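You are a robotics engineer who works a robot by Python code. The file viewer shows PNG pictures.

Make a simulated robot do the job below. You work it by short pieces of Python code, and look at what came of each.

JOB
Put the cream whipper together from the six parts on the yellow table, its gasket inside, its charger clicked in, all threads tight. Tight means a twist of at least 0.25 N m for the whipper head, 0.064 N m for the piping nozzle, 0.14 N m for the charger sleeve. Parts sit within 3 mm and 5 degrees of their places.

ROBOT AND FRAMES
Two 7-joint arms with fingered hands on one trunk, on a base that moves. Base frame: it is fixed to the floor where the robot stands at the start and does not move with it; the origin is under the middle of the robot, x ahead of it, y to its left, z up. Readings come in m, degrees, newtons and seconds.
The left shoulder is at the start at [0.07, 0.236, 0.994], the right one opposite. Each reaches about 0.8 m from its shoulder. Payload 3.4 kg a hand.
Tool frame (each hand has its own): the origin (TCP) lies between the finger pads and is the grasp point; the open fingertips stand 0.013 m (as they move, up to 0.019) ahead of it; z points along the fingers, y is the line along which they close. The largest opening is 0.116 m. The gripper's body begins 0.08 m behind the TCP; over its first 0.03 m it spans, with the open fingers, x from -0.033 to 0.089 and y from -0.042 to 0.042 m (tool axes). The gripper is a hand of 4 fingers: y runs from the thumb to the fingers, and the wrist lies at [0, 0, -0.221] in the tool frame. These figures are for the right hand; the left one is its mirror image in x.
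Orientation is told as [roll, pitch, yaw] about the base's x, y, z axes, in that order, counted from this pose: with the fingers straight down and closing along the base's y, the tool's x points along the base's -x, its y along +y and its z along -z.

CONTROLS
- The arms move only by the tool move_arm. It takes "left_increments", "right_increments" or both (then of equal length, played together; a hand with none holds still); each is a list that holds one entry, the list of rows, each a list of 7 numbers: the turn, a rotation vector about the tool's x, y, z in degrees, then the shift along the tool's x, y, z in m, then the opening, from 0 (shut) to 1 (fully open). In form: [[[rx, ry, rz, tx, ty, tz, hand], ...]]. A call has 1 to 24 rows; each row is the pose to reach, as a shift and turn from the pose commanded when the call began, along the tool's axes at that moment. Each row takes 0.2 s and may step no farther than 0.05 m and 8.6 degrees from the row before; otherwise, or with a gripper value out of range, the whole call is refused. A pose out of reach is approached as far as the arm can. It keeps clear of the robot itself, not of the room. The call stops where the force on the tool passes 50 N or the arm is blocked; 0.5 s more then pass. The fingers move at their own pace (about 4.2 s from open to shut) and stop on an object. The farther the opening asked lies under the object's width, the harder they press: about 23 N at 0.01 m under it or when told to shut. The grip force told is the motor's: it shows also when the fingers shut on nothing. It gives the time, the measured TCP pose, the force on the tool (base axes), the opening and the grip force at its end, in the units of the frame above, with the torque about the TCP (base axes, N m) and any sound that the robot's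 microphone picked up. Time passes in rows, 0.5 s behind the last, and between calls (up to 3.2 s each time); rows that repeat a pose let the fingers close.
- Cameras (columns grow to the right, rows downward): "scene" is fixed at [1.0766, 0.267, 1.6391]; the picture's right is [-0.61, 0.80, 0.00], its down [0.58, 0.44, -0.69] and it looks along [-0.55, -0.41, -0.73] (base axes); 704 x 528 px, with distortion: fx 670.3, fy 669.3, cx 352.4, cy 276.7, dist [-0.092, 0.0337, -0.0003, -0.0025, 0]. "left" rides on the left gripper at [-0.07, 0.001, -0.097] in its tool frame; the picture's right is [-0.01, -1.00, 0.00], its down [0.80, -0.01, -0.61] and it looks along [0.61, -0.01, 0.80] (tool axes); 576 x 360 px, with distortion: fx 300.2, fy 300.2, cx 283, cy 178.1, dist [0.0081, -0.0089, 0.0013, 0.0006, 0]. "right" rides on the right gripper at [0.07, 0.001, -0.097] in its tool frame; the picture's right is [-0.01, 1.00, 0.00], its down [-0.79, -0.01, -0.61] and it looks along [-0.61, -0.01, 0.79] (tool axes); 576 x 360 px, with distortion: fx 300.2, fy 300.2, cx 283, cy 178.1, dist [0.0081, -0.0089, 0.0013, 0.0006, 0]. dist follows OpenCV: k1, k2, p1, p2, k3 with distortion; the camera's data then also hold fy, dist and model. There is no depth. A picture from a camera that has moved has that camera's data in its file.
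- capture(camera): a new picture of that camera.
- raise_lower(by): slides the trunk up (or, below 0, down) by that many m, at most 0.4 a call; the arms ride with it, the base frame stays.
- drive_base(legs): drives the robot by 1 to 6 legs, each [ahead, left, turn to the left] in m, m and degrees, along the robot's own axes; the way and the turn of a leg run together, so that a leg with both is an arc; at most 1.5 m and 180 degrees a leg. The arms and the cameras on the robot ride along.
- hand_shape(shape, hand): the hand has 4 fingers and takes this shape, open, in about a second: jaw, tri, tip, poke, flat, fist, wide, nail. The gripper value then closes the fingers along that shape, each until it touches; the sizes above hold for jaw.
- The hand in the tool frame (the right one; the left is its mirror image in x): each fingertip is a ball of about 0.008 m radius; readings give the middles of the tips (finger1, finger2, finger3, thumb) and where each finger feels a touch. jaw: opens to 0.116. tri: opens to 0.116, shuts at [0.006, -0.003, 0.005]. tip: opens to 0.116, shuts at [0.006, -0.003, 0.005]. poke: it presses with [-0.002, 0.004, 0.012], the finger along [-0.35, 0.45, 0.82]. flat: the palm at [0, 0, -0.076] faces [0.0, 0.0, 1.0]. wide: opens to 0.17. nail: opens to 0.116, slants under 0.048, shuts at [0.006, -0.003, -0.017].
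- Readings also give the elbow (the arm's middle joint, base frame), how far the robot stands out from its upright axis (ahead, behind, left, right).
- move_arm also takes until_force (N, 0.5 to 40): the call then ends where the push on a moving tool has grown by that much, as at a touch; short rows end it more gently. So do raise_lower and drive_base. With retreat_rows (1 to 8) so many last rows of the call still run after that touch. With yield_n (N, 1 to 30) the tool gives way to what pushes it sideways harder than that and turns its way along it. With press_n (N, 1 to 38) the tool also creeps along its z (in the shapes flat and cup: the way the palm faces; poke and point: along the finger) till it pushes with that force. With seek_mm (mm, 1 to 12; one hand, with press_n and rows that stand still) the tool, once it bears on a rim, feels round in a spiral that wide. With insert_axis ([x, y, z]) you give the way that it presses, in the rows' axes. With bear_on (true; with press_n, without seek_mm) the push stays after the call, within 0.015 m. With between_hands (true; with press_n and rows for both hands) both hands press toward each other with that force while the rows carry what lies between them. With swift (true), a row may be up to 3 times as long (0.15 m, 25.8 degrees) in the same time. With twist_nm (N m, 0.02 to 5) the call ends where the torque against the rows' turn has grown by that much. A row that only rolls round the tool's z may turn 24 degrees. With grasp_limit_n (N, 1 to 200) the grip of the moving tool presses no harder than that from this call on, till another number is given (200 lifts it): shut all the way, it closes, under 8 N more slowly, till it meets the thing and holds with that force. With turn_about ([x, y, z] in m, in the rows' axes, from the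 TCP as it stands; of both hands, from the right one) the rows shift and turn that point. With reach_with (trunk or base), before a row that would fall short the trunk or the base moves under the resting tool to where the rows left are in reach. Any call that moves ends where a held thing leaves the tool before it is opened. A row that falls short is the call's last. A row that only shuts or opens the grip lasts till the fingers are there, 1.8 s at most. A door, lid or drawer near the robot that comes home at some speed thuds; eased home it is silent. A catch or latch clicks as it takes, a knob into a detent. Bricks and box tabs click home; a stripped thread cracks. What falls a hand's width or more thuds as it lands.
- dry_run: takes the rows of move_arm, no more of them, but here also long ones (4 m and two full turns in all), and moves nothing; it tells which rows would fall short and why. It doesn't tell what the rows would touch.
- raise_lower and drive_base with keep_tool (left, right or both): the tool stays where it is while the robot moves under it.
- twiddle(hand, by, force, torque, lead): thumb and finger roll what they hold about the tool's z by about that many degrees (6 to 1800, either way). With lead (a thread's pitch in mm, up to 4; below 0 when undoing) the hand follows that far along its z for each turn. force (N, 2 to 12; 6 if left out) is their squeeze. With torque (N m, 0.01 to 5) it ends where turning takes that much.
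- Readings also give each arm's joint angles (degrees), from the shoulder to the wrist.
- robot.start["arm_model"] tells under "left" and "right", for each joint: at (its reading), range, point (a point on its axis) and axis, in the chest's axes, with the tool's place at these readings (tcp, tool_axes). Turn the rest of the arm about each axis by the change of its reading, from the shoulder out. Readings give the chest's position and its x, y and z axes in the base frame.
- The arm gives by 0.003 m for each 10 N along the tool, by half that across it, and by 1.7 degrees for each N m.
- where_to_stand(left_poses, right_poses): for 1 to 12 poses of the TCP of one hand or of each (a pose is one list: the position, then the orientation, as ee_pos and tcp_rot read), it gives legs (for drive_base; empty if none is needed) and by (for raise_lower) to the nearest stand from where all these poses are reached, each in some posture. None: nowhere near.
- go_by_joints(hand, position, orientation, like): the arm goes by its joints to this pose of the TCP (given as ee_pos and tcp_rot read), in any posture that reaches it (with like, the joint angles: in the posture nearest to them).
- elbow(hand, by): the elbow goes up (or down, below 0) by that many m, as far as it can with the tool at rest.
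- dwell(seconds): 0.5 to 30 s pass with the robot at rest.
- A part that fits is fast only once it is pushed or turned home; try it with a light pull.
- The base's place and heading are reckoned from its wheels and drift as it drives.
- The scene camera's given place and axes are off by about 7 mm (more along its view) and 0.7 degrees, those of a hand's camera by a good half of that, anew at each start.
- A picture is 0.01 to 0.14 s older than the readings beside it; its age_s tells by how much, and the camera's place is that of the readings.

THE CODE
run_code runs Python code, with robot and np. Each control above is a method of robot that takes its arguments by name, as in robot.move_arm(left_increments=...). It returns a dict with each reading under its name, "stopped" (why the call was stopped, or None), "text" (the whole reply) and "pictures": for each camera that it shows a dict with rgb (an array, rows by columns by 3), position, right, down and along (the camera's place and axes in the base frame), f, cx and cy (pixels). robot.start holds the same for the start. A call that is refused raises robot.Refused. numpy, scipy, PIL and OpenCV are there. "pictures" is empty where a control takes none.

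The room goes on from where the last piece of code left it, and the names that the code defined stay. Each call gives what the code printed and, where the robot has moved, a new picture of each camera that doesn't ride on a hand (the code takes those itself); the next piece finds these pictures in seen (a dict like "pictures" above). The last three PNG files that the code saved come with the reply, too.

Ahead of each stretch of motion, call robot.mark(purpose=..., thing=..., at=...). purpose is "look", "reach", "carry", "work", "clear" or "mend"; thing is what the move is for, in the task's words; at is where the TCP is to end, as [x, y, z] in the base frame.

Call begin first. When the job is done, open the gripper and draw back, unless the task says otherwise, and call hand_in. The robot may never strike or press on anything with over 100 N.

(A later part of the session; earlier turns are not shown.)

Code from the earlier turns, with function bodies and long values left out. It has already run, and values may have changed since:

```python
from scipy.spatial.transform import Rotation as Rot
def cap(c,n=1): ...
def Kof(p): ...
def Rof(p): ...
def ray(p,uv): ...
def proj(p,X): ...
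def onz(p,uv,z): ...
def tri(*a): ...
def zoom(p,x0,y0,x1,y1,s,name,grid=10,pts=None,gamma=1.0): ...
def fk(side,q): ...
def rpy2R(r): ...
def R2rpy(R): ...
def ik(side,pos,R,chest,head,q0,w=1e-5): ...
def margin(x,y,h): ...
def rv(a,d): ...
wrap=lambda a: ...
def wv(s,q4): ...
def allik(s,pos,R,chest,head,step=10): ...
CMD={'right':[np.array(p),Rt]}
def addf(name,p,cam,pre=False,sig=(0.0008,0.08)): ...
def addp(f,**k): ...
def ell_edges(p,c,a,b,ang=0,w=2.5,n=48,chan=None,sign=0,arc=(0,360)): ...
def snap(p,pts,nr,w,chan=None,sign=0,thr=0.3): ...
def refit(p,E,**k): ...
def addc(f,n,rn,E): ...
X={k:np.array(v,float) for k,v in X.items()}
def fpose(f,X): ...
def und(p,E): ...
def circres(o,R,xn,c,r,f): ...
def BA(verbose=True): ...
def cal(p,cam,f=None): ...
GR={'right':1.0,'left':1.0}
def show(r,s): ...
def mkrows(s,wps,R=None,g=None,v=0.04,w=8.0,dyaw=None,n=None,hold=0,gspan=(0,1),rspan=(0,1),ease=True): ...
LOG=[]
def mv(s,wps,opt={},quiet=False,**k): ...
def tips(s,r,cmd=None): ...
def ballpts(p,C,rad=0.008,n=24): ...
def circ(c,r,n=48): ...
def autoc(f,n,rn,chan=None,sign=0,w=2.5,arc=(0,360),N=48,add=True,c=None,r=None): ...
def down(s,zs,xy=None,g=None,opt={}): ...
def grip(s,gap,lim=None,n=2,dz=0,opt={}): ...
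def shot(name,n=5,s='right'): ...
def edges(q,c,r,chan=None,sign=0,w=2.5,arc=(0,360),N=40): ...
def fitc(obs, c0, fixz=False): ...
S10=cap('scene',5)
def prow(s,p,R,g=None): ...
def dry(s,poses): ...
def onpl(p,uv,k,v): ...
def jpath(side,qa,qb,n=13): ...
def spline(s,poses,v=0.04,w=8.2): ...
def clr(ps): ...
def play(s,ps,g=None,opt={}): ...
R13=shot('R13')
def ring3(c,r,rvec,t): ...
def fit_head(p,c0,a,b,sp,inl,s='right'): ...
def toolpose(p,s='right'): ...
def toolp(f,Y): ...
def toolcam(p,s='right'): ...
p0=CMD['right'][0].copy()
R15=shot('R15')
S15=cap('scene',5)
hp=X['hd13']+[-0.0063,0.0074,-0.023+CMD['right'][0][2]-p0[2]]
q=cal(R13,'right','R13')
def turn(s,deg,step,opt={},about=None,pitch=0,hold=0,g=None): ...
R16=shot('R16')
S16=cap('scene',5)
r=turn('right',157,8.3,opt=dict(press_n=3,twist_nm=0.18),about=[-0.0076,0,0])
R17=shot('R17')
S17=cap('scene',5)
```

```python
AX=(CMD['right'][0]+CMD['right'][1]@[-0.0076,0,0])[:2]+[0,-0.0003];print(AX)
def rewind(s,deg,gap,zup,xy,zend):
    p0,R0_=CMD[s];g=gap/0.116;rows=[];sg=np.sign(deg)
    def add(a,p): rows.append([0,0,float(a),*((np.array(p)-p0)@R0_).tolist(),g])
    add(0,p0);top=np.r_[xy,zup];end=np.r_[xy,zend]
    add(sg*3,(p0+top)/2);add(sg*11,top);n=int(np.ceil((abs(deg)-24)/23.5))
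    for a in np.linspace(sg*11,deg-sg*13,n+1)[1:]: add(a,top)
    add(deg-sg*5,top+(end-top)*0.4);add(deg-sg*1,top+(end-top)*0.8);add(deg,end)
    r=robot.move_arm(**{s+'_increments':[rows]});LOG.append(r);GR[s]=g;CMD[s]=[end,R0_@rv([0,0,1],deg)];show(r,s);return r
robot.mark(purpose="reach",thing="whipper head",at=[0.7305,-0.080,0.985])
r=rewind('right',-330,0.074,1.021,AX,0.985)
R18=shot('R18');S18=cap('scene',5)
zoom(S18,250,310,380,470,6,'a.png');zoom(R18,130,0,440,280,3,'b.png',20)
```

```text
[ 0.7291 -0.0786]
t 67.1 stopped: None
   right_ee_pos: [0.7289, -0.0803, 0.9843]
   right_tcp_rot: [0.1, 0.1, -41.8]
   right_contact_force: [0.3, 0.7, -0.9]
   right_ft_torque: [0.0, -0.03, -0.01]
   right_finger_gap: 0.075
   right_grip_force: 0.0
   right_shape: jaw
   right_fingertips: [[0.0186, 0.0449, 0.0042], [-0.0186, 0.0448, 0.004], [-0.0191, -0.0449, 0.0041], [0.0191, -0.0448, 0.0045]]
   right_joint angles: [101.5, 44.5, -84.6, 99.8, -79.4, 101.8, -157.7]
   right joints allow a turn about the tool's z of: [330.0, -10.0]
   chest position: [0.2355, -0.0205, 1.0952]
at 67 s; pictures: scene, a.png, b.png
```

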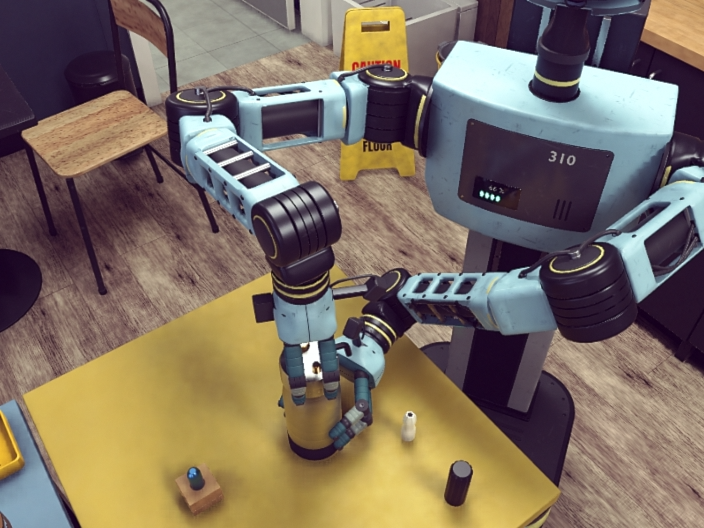

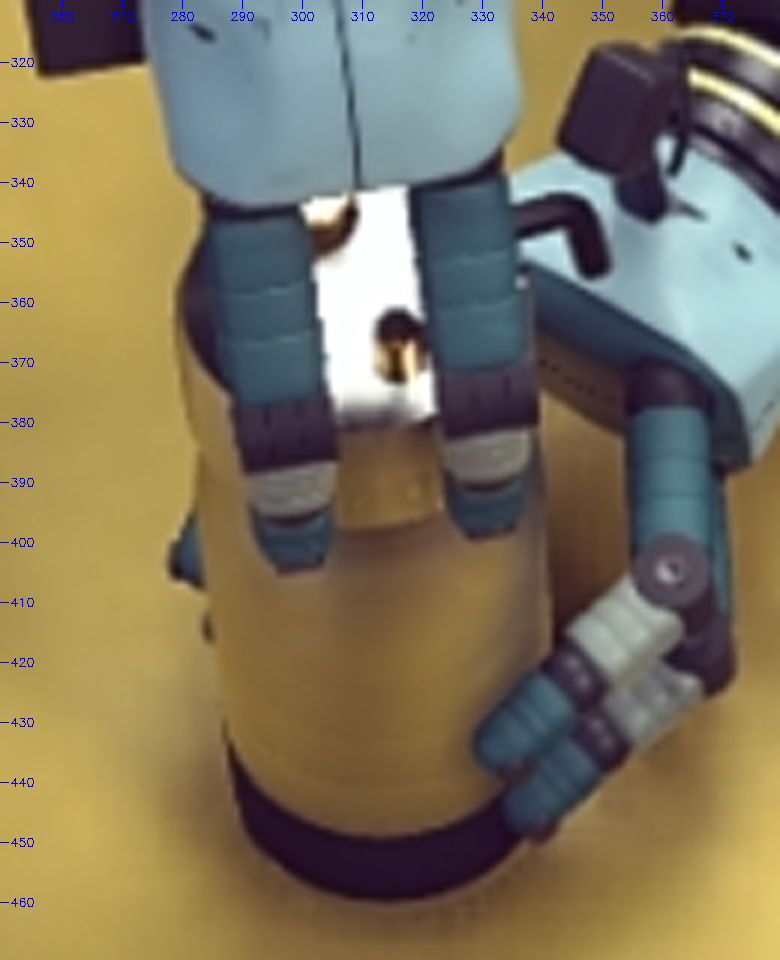

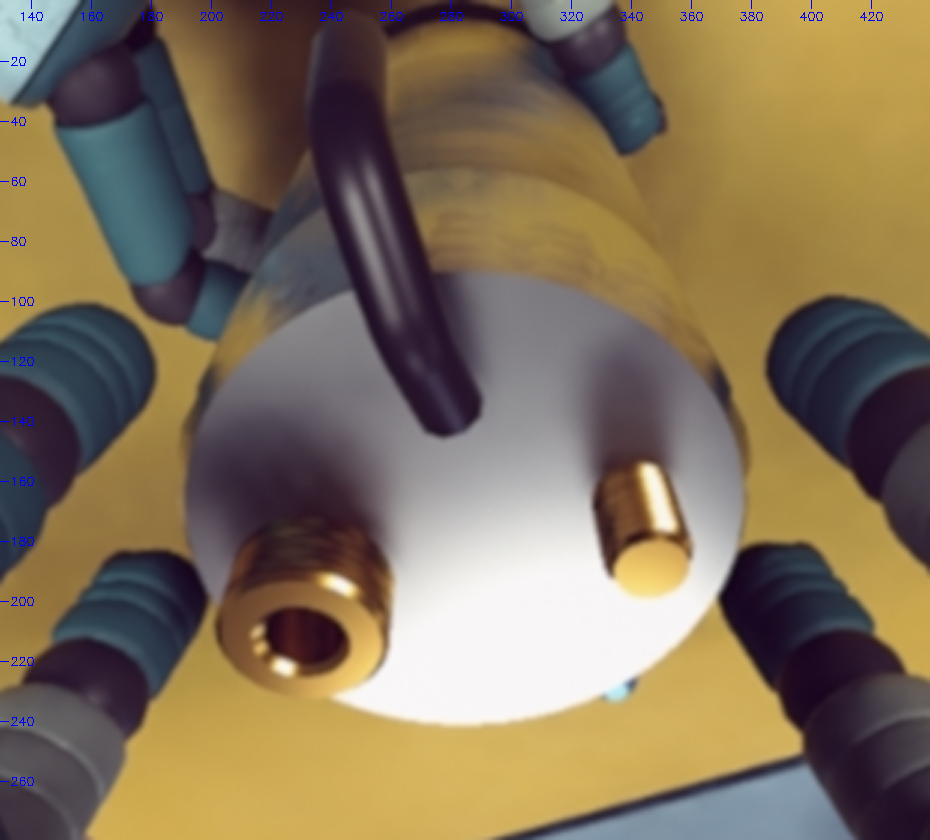

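```python
def headz(S,arcs=((20,70),(290,335))):
    q=cal(S,'scene');c=np.array([0.7305,-0.080,0.9935])
    E=np.vstack([edges(q,c,X['rh'][0],[0,0,1.],-1,w=2.5,arc=a,N=14) for a in arcs]);return fitc([(q,E,X['rh'][0],0)],c,True)
def edgev(S,u0,u1,v0,v1):
    pr=S['rgb'][v0:v1,u0:u1].astype(float).mean(1);g=np.linalg.norm(np.diff(pr,axis=0),axis=1);i=g.argmax();w=g[max(i-1,0):i+2];return round(v0+.5+(w*np.arange(max(i-1,0),max(i-1,0)+len(w))).sum()/w.sum(),2)
for S in (S15,S16,S17,S18): print(edgev(S,311,315,376,387),edgev(S,311,315,393,403),edgev(S,308,316,444,454))
r=grip('right',0.044,lim=12,n=1)
robot.mark(purpose="work",thing="whipper head",at=[0.7305,-0.080,0.984])
r=turn('right',190,8,opt=dict(press_n=3,twist_nm=0.18))
R19=shot('R19');S19=cap('scene',5)
zoom(S19,250,310,380,470,6,'a.png');zoom(R19,130,0,440,280,3,'b.png',20)
```

```text
380.32 396.34 449.22
381.4 396.83 448.8
377.26 397.4 449.14
377.0 397.26 448.76
t 68.0 stopped: None
   right_ee_pos: [0.7291, -0.0801, 0.9842]
   right_tcp_rot: [0.1, 0.2, -41.8]
   right_contact_force: [0.5, 1.5, -0.6]
   right_mean force: [-0.03, -0.09, 0.07]
   right_ft_torque: [0.03, -0.01, 0.04]
   right_finger_gap: 0.057
   right_grip_force: 11.8
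   right_shape: jaw
   right_fingertips: [[0.0194, 0.0375, 0.0051], [-0.02, 0.0374, 0.0048], [-0.0195, -0.0361, 0.0056], [0.0198, -0.0362, 0.0047]]
   right_touch: [[0.0158, 0.032, 0.0047], [-0.0156, 0.032, 0.0052], [-0.0165, -0.031, 0.0049], [0.0162, -0.032, 0.0044]]
   right_joint angles: [101.5, 44.5, -84.6, 99.8, -79.4, 101.8, -157.7]
   right joints allow a turn about the tool's z of: [330.0, -10.0]
   chest position: [0.2355, -0.0204, 1.0952]
t 73.4 stopped: None
   right_ee_pos: [0.7303, -0.0779, 0.9833]
   right_tcp_rot: [0.0, 0.2, 128.0]
   right_contact_force: [-1.8, 1.1, 1.9]
   right_ft_torque: [-0.02, 0.01, 0.05]
   right_finger_gap: 0.057
   right_grip_force: 11.4
   right_shape: jaw
   right_fingertips: [[0.0193, 0.0359, 0.0041], [-0.019, 0.036, 0.0043], [-0.0189, -0.0363, 0.0037], [0.0198, -0.0362, 0.0047]]
   right_touch: [[0.0165, 0.0322, 0.0039], [-0.0156, 0.0323, 0.0043], [-0.0153, -0.0306, 0.0043], [0.0168, -0.0317, 0.0039]]
   right_joint angles: [104.8, 44.6, -88.9, 100.2, -77.9, 99.4, 32.3]
   right joints allow a turn about the tool's z of: [140.0, -200.0]
   chest position: [0.235, -0.0203, 1.0952]
   turned 190 meas-cmd [1.2 0.7 0. ] left F,T [0.9, -0.7, 0.0] [-0.02, 0.1, -0.01]
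at 73 s; pictures: scene, a.png, b.png
```

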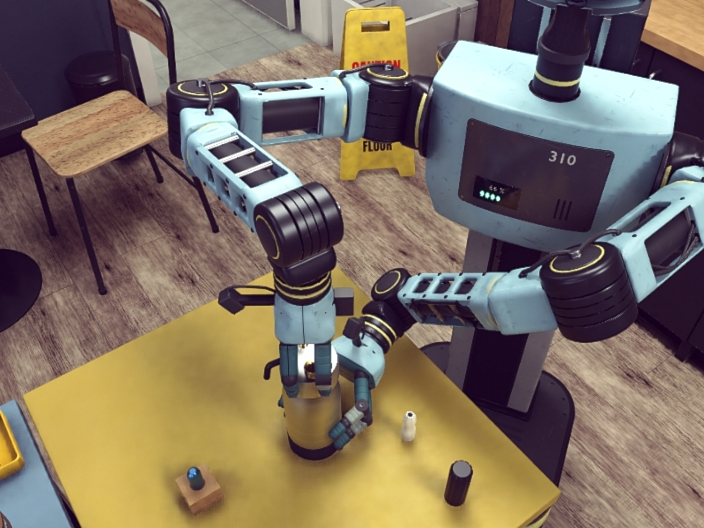

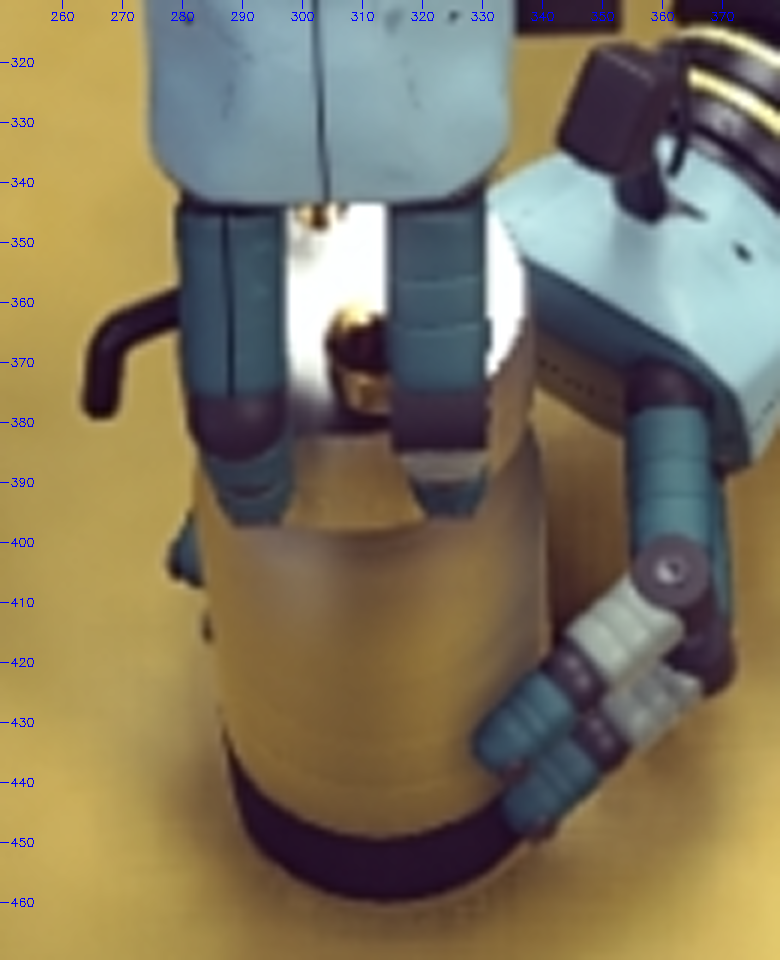

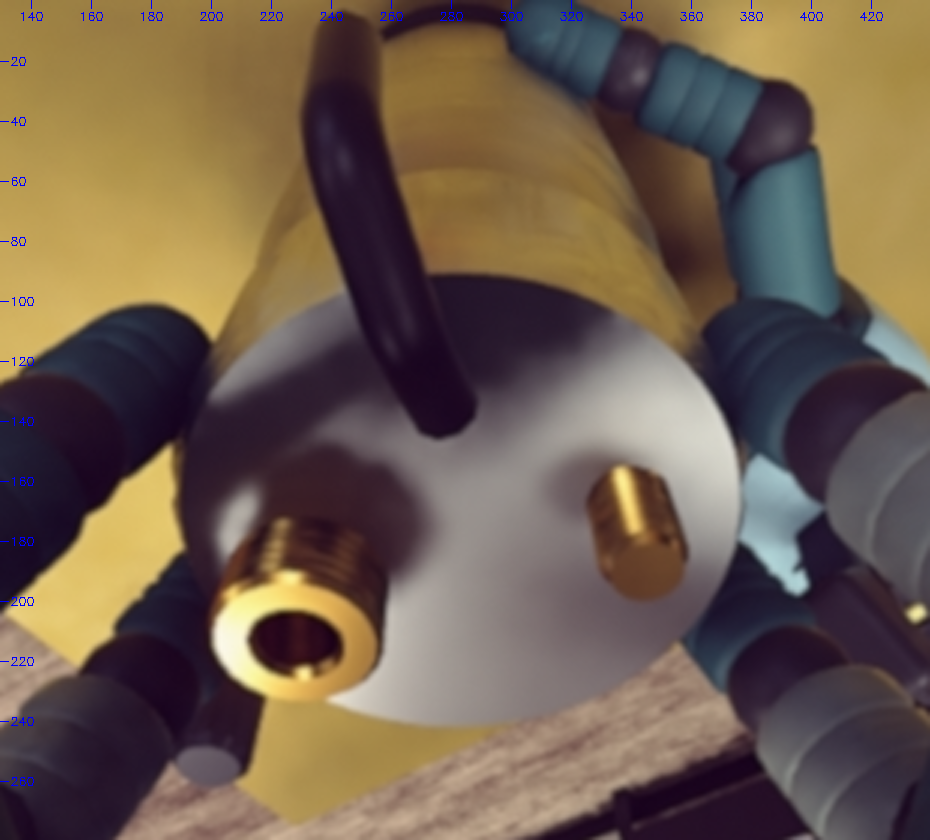

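```python
print(edgev(S19,306,312,393,403))
r=turn('right',136,8,opt=dict(press_n=3,twist_nm=0.18))
R20=shot('R20');S20=cap('scene',5);print(edgev(S20,306,312,393,403))
zoom(S20,250,310,380,470,6,'a.png');zoom(R20,130,0,440,280,3,'b.png',20)
```

```text
397.8
t 77.4 stopped: None
   right_ee_pos: [0.7304, -0.08, 0.9817]
   right_tcp_rot: [0.1, -0.1, -8.1]
   right_contact_force: [-0.9, 0.3, 2.2]
   right_ft_torque: [-0.02, 0.0, 0.02]
   right_finger_gap: 0.057
   right_grip_force: 12.0
   right_shape: jaw
   right_fingertips: [[0.0193, 0.0359, 0.0041], [-0.0184, 0.0366, 0.0037], [-0.0189, -0.0363, 0.0037], [0.0198, -0.0362, 0.0047]]
   right_touch: [[0.0163, 0.0314, 0.0038], [-0.0164, 0.032, 0.0046], [-0.016, -0.0309, 0.0035], [0.0164, -0.0313, 0.0039]]
   right_joint angles: [108.3, 44.6, -93.3, 99.9, -75.6, 97.1, 167.7]
   right joints allow a turn about the tool's z of: [0.0, -340.0]
   chest position: [0.2349, -0.0204, 1.0952]
   turned 136 meas-cmd [ 1.3 -1.4  0. ] left F,T [0.4, -0.6, -0.1] [-0.05, 0.08, -0.03]
397.74
at 77 s; pictures: scene, a.png, b.png
```

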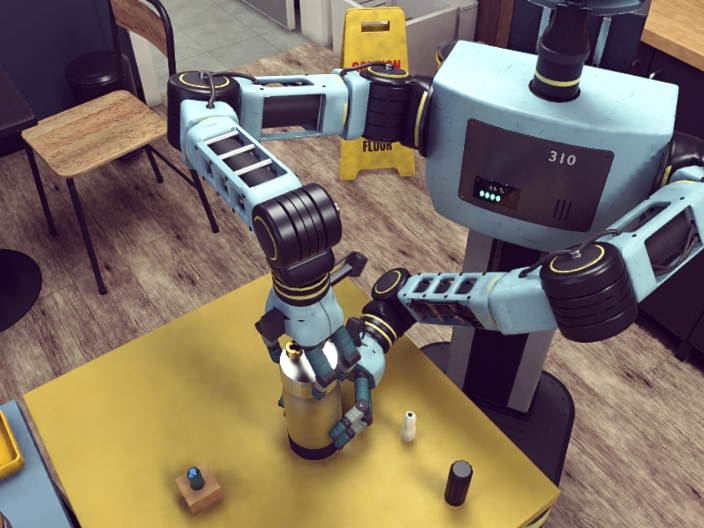

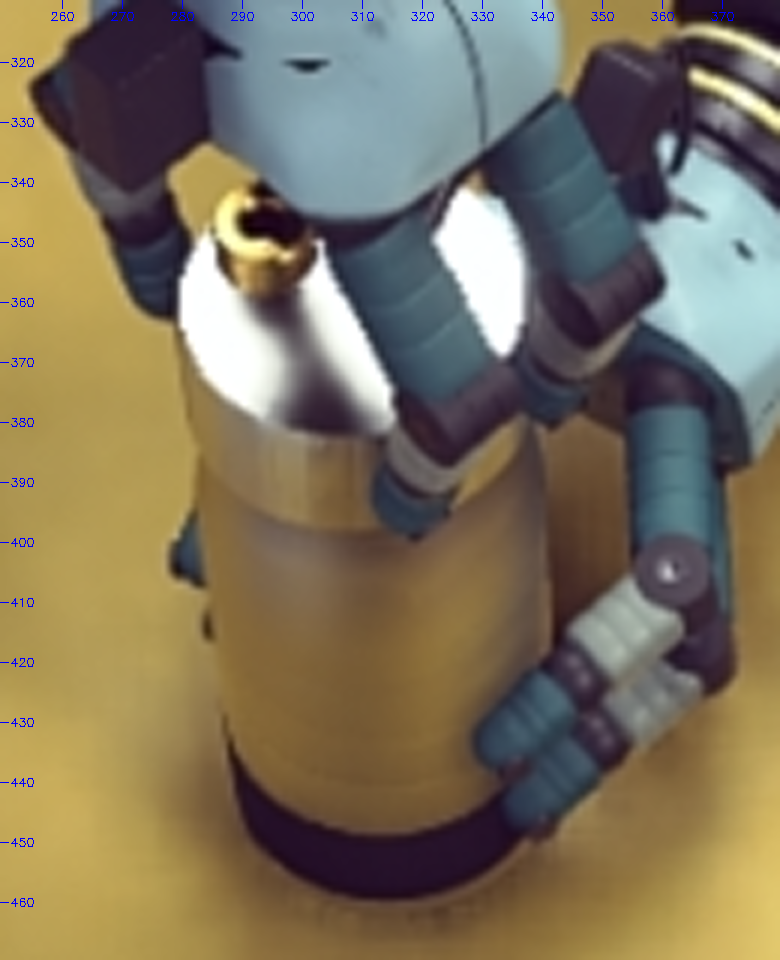

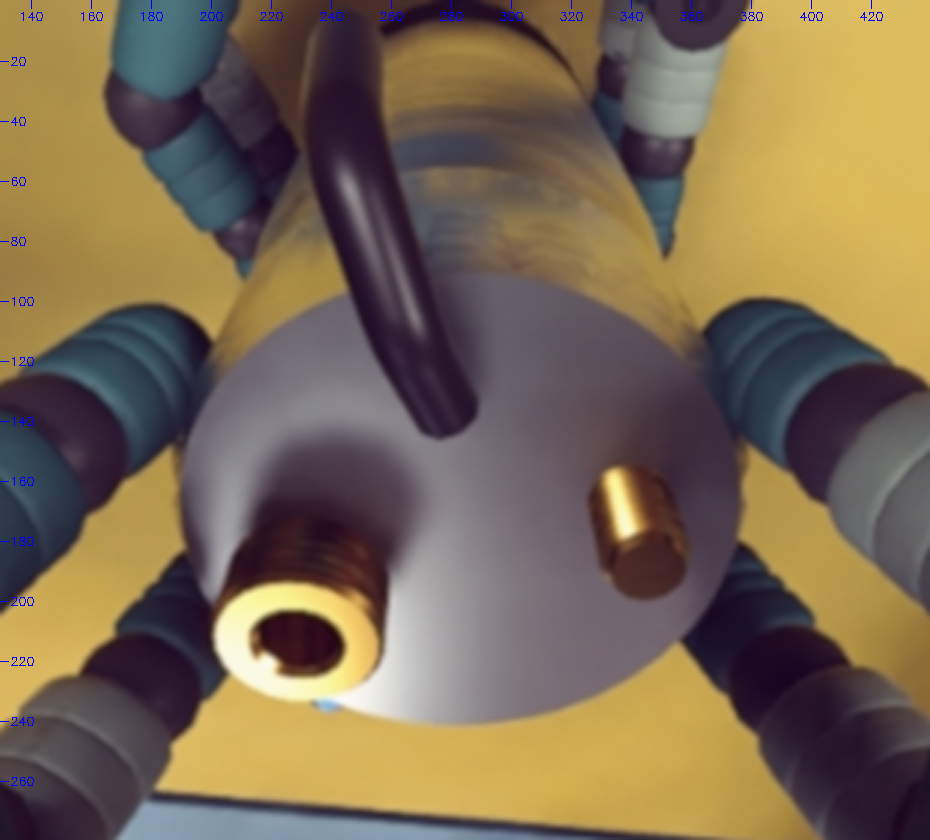

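```python
robot.mark(purpose="reach",thing="whipper head",at=[0.7305,-0.080,0.983])
AX=AX+[-0.0002,0.0001]
r=rewind('right',-228,0.074,1.019,AX,0.983)
r=grip('right',0.044,lim=12,n=1)
R21=shot('R21')
robot.mark(purpose="work",thing="whipper head",at=[0.7305,-0.080,0.982])
r=turn('right',168,7,opt=dict(press_n=3,twist_nm=0.18))
R22=shot('R22');S22=cap('scene',5);print(edgev(S22,306,312,393,403))
zoom(S22,250,310,380,470,6,'a.png');zoom(R21,130,0,440,300,3,'b.png',20);zoom(R22,130,0,440,300,3,'c.png',20)
```

```text
t 81.8 stopped: None
   right_ee_pos: [0.7294, -0.0787, 0.9831]
   right_tcp_rot: [-0.2, -0.3, -140.3]
   right_contact_force: [0.2, -0.5, 0.2]
   right_ft_torque: [-0.03, -0.01, 0.0]
   right_finger_gap: 0.0737
   right_grip_force: 0.0
   right_shape: jaw
   right_fingertips: [[0.0189, 0.0458, 0.0049], [-0.0187, 0.0447, 0.005], [-0.0187, -0.045, 0.0051], [0.019, -0.0454, 0.0043]]
   right_joint angles: [103.3, 44.4, -87.1, 99.8, -78.3, 100.4, -59.3]
   right joints allow a turn about the tool's z of: [230.0, -110.0]
   chest position: [0.2352, -0.0204, 1.095]
t 82.7 stopped: None
   right_ee_pos: [0.7294, -0.0787, 0.9831]
   right_tcp_rot: [-0.2, -0.3, -140.3]
   right_contact_force: [-0.1, 0.1, 0.2]
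   right_mean force: [-0.12, 0.52, -0.36]
   right_ft_torque: [-0.02, -0.03, 0.01]
   right_finger_gap: 0.0568
   right_grip_force: 11.8
   right_shape: jaw
   right_fingertips: [[0.0193, 0.0373, 0.0051], [-0.019, 0.0371, 0.0061], [-0.0191, -0.0365, 0.0055], [0.0189, -0.0357, 0.0036]]
   right_touch: [[0.0162, 0.032, 0.0049], [-0.0169, 0.0321, 0.0052], [-0.0161, -0.0309, 0.0064], [0.0164, -0.0317, 0.0037]]
   right_joint angles: [103.3, 44.4, -87.1, 99.8, -78.4, 100.4, -59.4]
   right joints allow a turn about the tool's z of: [230.0, -110.0]
   chest position: [0.2352, -0.0204, 1.095]
t 88.1 stopped: None
   right_ee_pos: [0.7302, -0.0796, 0.9817]
   right_tcp_rot: [-0.1, 0.0, 51.7]
   right_contact_force: [-0.4, -1.2, 3.5]
   right_ft_torque: [-0.04, -0.08, 0.05]
   right_finger_gap: 0.0563
   right_grip_force: 12.0
   right_shape: jaw
   right_fingertips: [[0.0185, 0.0359, 0.0046], [-0.019, 0.0371, 0.0061], [-0.0191, -0.0365, 0.0055], [0.0189, -0.0357, 0.0036]]
   right_touch: [[0.0159, 0.0318, 0.0049], [-0.0168, 0.0319, 0.0052], [-0.0163, -0.0305, 0.0056], [0.0172, -0.0309, 0.0033]]
   right_joint angles: [107.0, 44.6, -91.8, 100.1, -76.5, 97.7, 108.3]
   right joints allow a turn about the tool's z of: [60.0, -280.0]
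   chest position: [0.2342, -0.0198, 1.0948]
   turned 168 meas-cmd [ 1.3 -1.1  0. ] left F,T [0.6, 1.1, -0.5] [0.0, 0.04, -0.03]
398.53
at 88 s; pictures: scene, a.png, b.png, c.png
```

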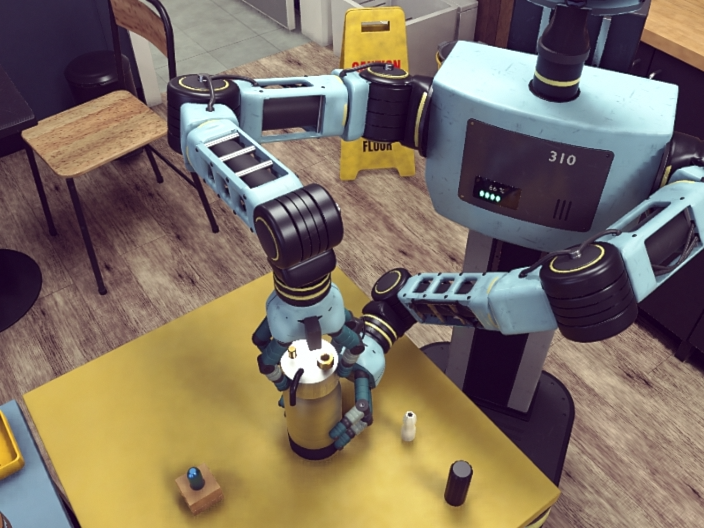

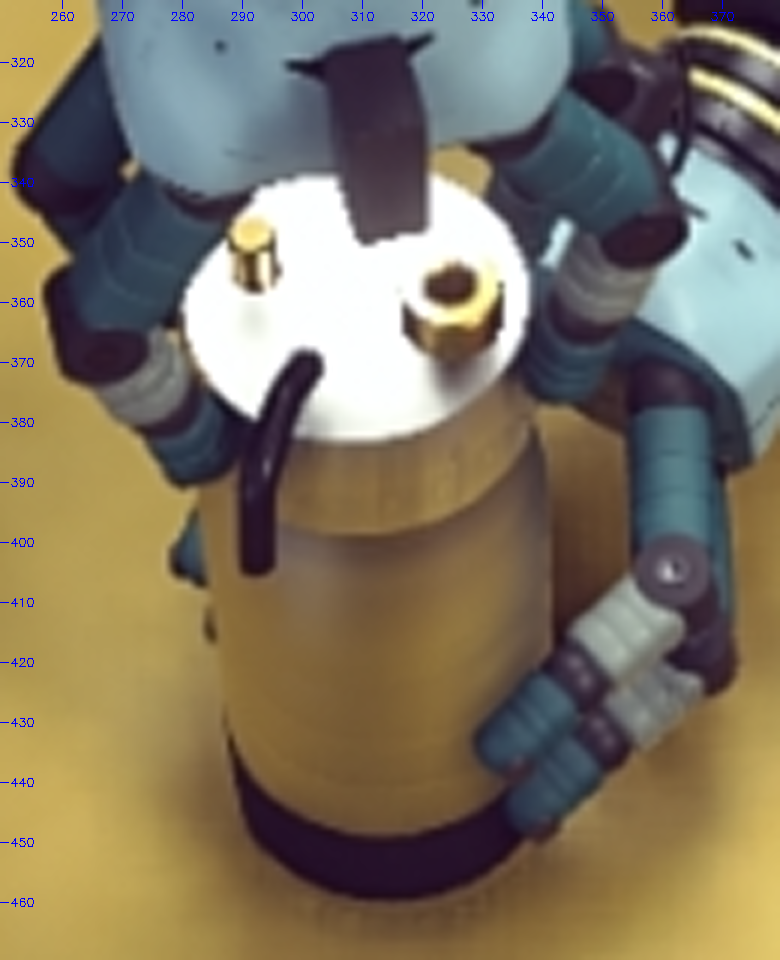

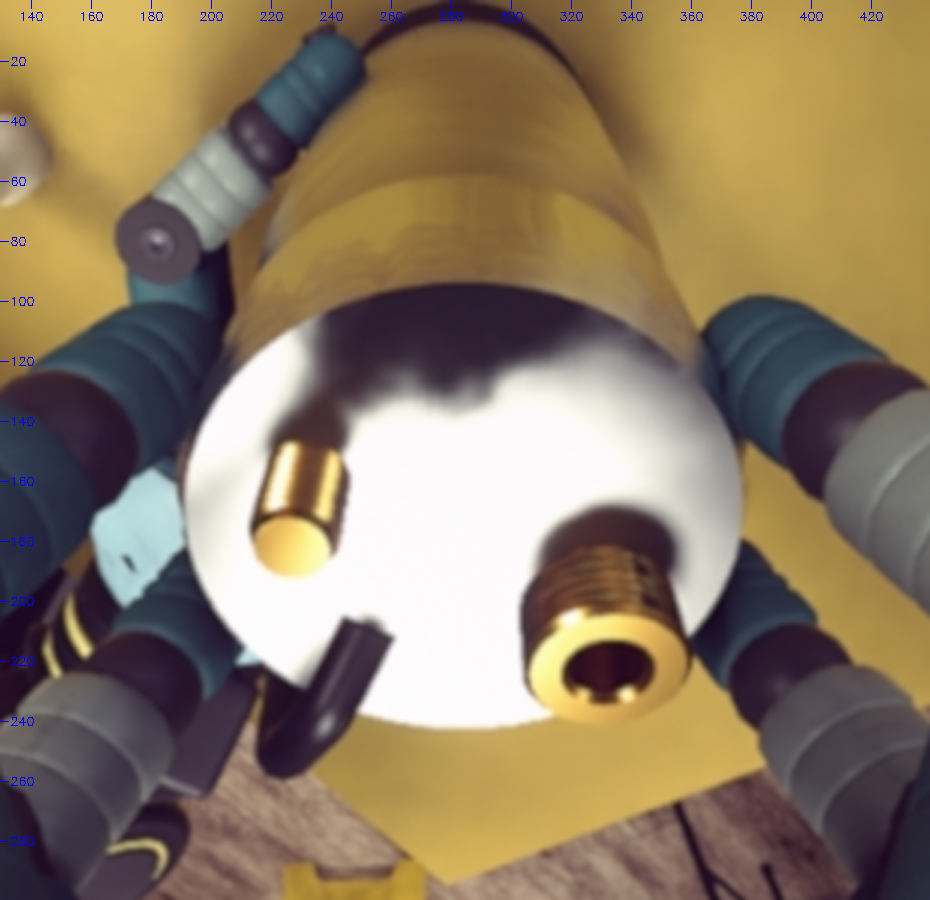

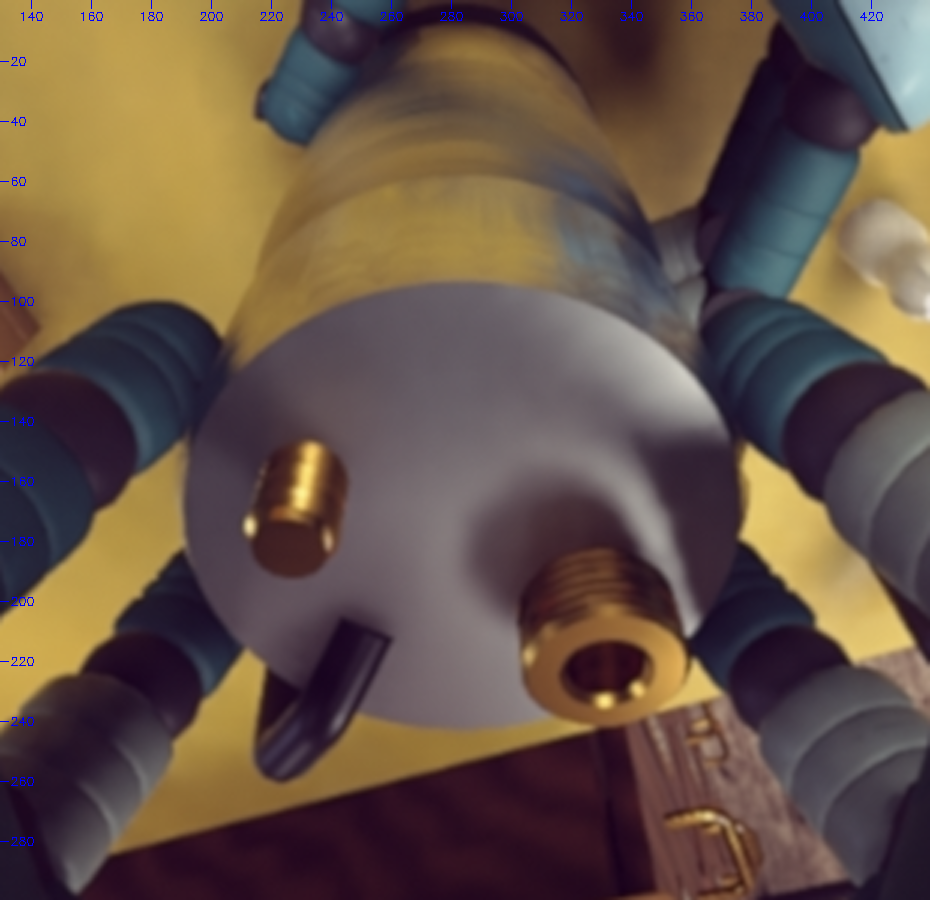

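```python
r=turn('right',58,6,opt=dict(press_n=3,twist_nm=0.18))
S23=cap('scene',5);print(edgev(S23,306,312,393,403));R23=shot('R23')
q=cal(S10,'scene');m=X['mouth']
zoom(q,270,340,350,420,10,'a.png',pts=proj(q,np.vstack([circ([m[0],m[1],z],0.026) for z in (0.960,0.955)])))
```

```text
t 90.7 stopped: None
   right_ee_pos: [0.73, -0.0798, 0.9812]
   right_tcp_rot: [-0.1, -0.2, -6.1]
   right_contact_force: [-1.0, 0.0, 3.7]
   right_ft_torque: [-0.02, -0.06, 0.04]
   right_finger_gap: 0.0565
   right_grip_force: 12.1
   right_shape: jaw
   right_fingertips: [[0.0185, 0.0359, 0.0046], [-0.019, 0.0371, 0.0061], [-0.0191, -0.0365, 0.0055], [0.0189, -0.0357, 0.0036]]
   right_touch: [[0.0158, 0.0304, 0.0046], [-0.0176, 0.032, 0.0048], [-0.0152, -0.0311, 0.0045], [0.0176, -0.0309, 0.0037]]
   right_joint angles: [108.7, 44.6, -94.0, 100.3, -75.6, 96.6, 165.8]
   right joints allow a turn about the tool's z of: [10.0, -340.0]
   chest position: [0.2343, -0.0195, 1.0948]
   turned 58 meas-cmd [ 1.1 -1.3  0. ] left F,T [0.9, 0.1, 1.4] [-0.01, 0.09, -0.07]
398.68
at 91 s; pictures: scene, a.png
```

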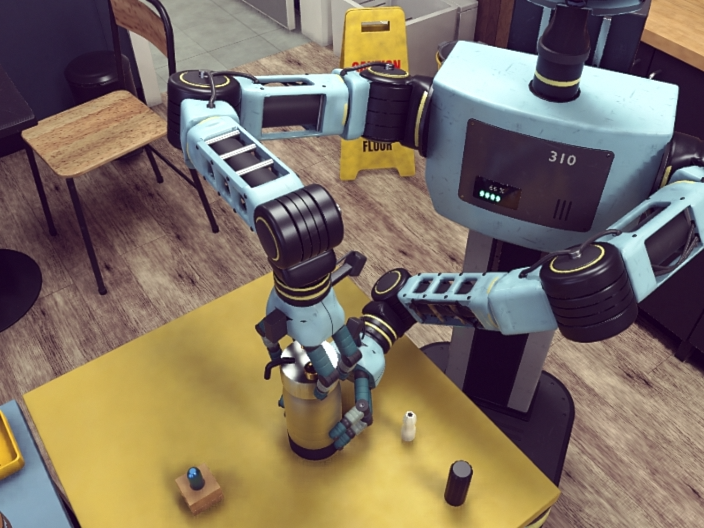

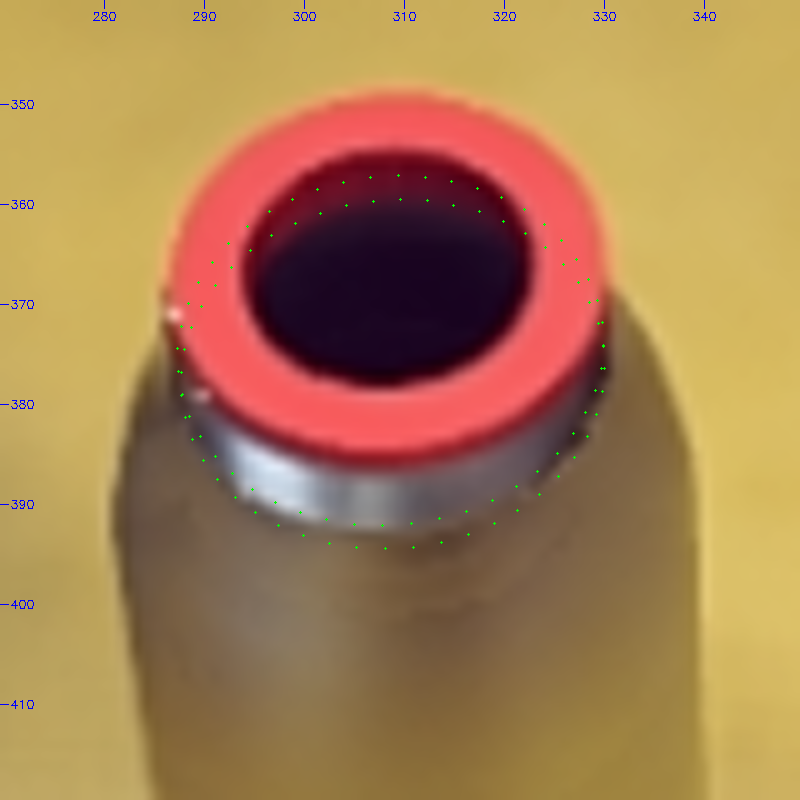

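```python
robot.mark(purpose="reach",thing="whipper head",at=[0.7305,-0.080,0.982])
r=rewind('right',-302,0.074,1.018,AX,0.982)
r=grip('right',0.044,lim=12,n=1)
R24=shot('R24')
robot.mark(purpose="work",thing="whipper head",at=[0.7305,-0.080,0.981])
r=turn('right',156,6.5,opt=dict(press_n=3,twist_nm=0.18))
R25=shot('R25');S25=cap('scene',5);print(edgev(S25,306,312,393,403))
zoom(S25,250,310,380,470,6,'a.png');zoom(R24,130,0,440,300,3,'b.png',20);zoom(R25,130,0,440,300,3,'c.png',20)
```

```text
t 95.8 stopped: None
   right_ee_pos: [0.7292, -0.0785, 0.9812]
   right_tcp_rot: [0.1, 0.2, -63.8]
   right_contact_force: [-0.2, 0.2, 0.0]
   right_ft_torque: [0.01, 0.0, 0.01]
   right_finger_gap: 0.0733
   right_grip_force: 0.0
   right_shape: jaw
   right_fingertips: [[0.0187, 0.045, 0.0049], [-0.0195, 0.0449, 0.0051], [-0.0183, -0.0456, 0.0055], [0.0198, -0.0454, 0.0038]]
   right_joint angles: [99.0, 44.5, -82.1, 100.3, -81.0, 102.6, -135.2]
   right joints allow a turn about the tool's z of: [310.0, -30.0]
   chest position: [0.2345, -0.0204, 1.0957]
t 97.6 stopped: None
   right_ee_pos: [0.7298, -0.0781, 0.9797]
   right_tcp_rot: [-0.1, 0.3, -63.9]
   right_contact_force: [-0.3, -1.0, 0.3]
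   right_mean force: [-0.64, -0.14, 0.0]
   right_ft_torque: [-0.03, 0.01, -0.03]
   right_finger_gap: 0.0562
   right_grip_force: 12.7
   right_shape: jaw
   right_fingertips: [[0.0188, 0.0367, 0.0055], [-0.0191, 0.0372, 0.0053], [-0.0189, -0.0374, 0.0042], [0.0189, -0.0366, 0.0048]]
   right_touch: [[0.0166, 0.031, 0.0052], [-0.0159, 0.0315, 0.0042], [-0.0173, -0.0317, 0.0049], [0.016, -0.0314, 0.0039]]
   right_joint angles: [99.0, 44.4, -82.1, 100.2, -81.0, 102.6, -135.1]
   right joints allow a turn about the tool's z of: [310.0, -30.0]
   chest position: [0.2346, -0.0206, 1.0957]
t 99.9 stopped: stopped in row 9 (right hand): the torque grew by the amount asked; the commanded pose is now the measured one
   right_ee_pos: [0.7304, -0.0779, 0.9799]
   right_tcp_rot: [0.0, 0.3, -112.1]
   right_contact_force: [-1.5, -1.2, 1.0]
   right_ft_torque: [-0.04, -0.02, -0.17]
   right_finger_gap: 0.0562
   right_grip_force: 11.7
   right_shape: jaw
   right_fingertips: [[0.0188, 0.0367, 0.0055], [-0.0191, 0.0372, 0.0053], [-0.0189, -0.0374, 0.0042], [0.0189, -0.0366, 0.0048]]
   right_touch: [[0.0158, 0.0316, 0.0048], [-0.0164, 0.0325, 0.005], [-0.0167, -0.0322, 0.0055], [0.0166, -0.031, 0.0039]]
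   right_joint angles: [99.3, 44.5, -82.6, 100.2, -80.9, 102.1, -87.1]
   right joints allow a turn about the tool's z of: [260.0, -80.0]
   chest position: [0.2343, -0.0207, 1.0956]
   stopped in row 9 (right hand): the torque grew by the amount asked; the commanded pose is now the measured one
   turned 48.1 meas-cmd [1.5 0.6 0. ] left F,T [0.3, 0.0, -0.2] [-0.04, 0.07, 0.12]
399.47
at 100 s; pictures: scene, a.png, b.png, c.png
```

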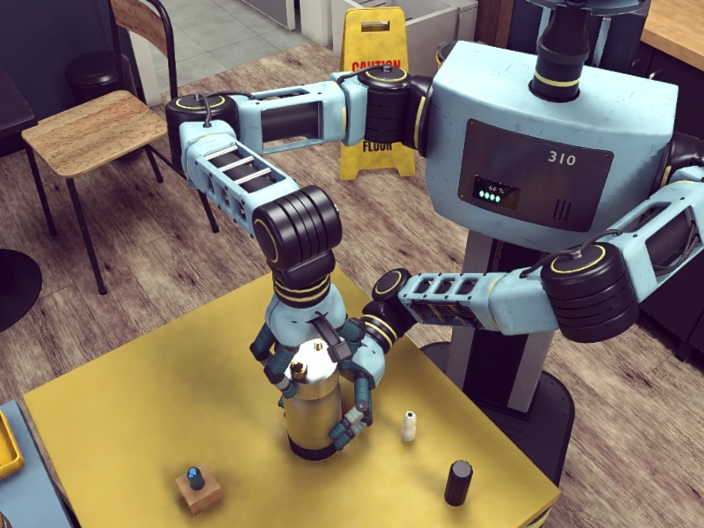

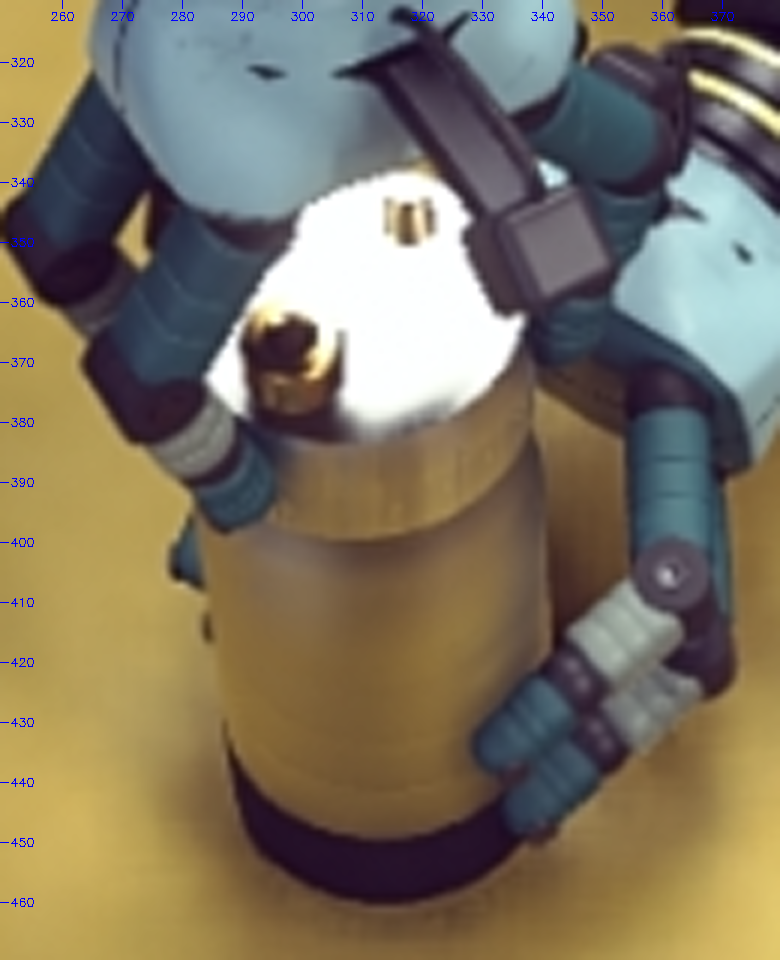

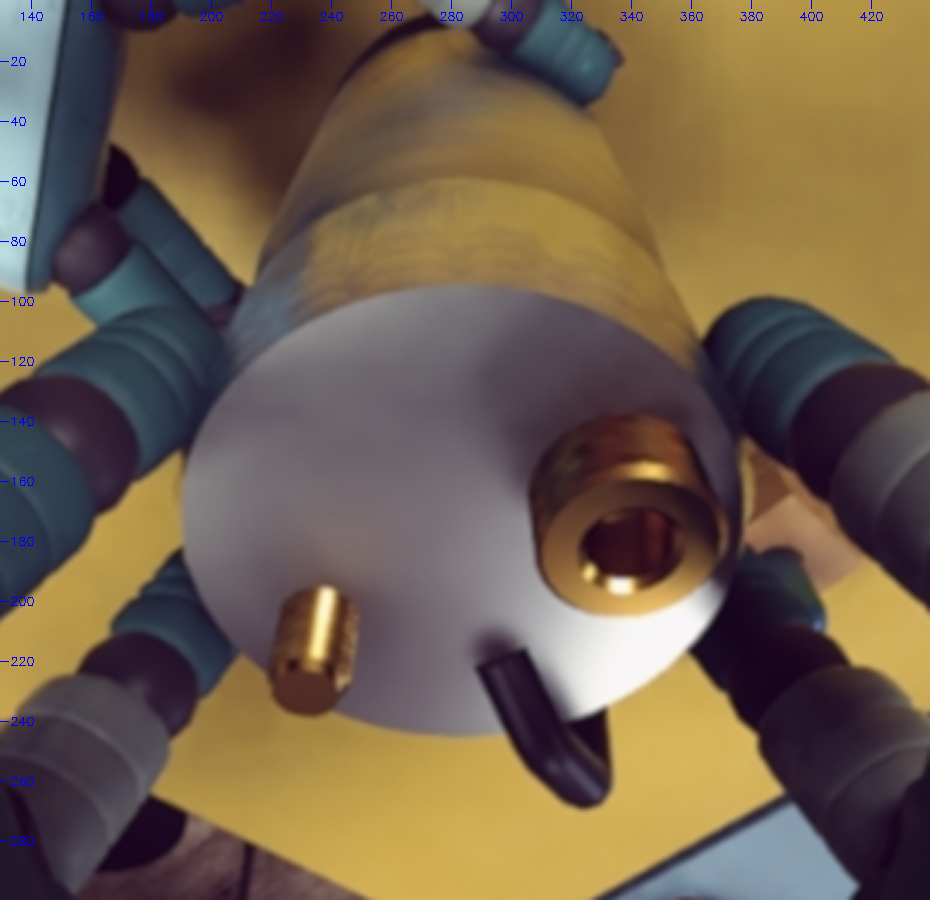

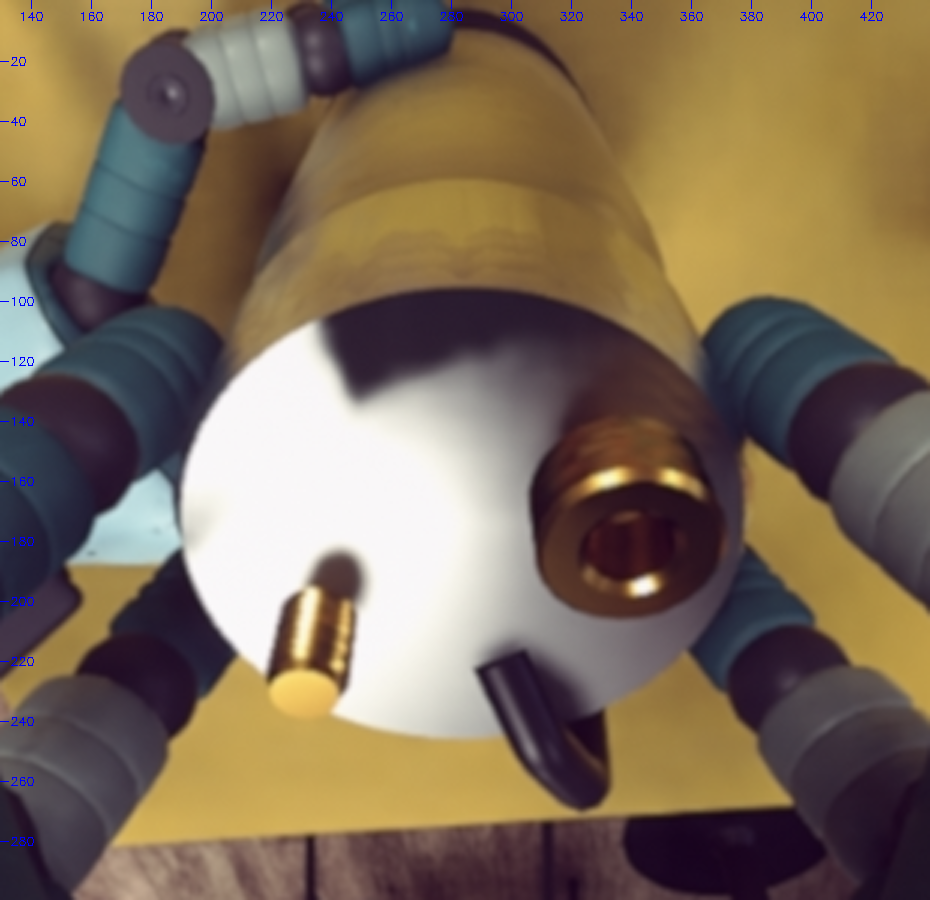

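```python
def snug(s,target,step=2,maxdeg=24,about=None):
    tot=0;o={} if about is None else dict(turn_about=list(about));ab=np.zeros(3) if about is None else np.array(about)
    while tot<maxdeg:
        rows=[[0,0,step*k/2,0,0,0,GR[s]] for k in (1,2)]
        r=robot.move_arm(**{s+'_increments':[rows]},**o);LOG.append(r);tot+=step
        p0,R0_=CMD[s];R1_=R0_@rv([0,0,1],step);CMD[s]=[p0+R0_@ab-R1_@ab,R1_]
        tz=r[s+'_ft_torque'][2]-np.cross(R1_@ab,r[s+'_contact_force'])[2]
        extra=[l for l in r['text'].split('\n') if 'sound' in l or 'heard' in l or 'crack' in l]
        print(tot,'yaw',r[s+'_tcp_rot'][2],'Tz',round(tz,3),'left',r['left_ft_torque'][2],'F',r[s+'_contact_force'],r['left_contact_force'],r['stopped'],extra)
        if tz>=target or r['stopped'] or extra: break
    return r
r=snug('right',0.36,step=2,maxdeg=8)
R26=shot('R26');zoom(R26,130,0,440,300,3,'c.png',20)
```

```text
2 yaw -113.8 Tz 0.13 left -0.11 F [0.6, -1.9, 0.1] [-1.7, -0.4, 0.1] None []
4 yaw -115.2 Tz 0.27 left -0.25 F [0.7, -2.4, 0.9] [0.1, 0.3, 0.6] None []
6 yaw -117.1 Tz 0.45 left -0.36 F [0.7, -0.4, 0.7] [-0.9, 0.2, 0.3] None []
at 102 s; pictures: scene, c.png
```

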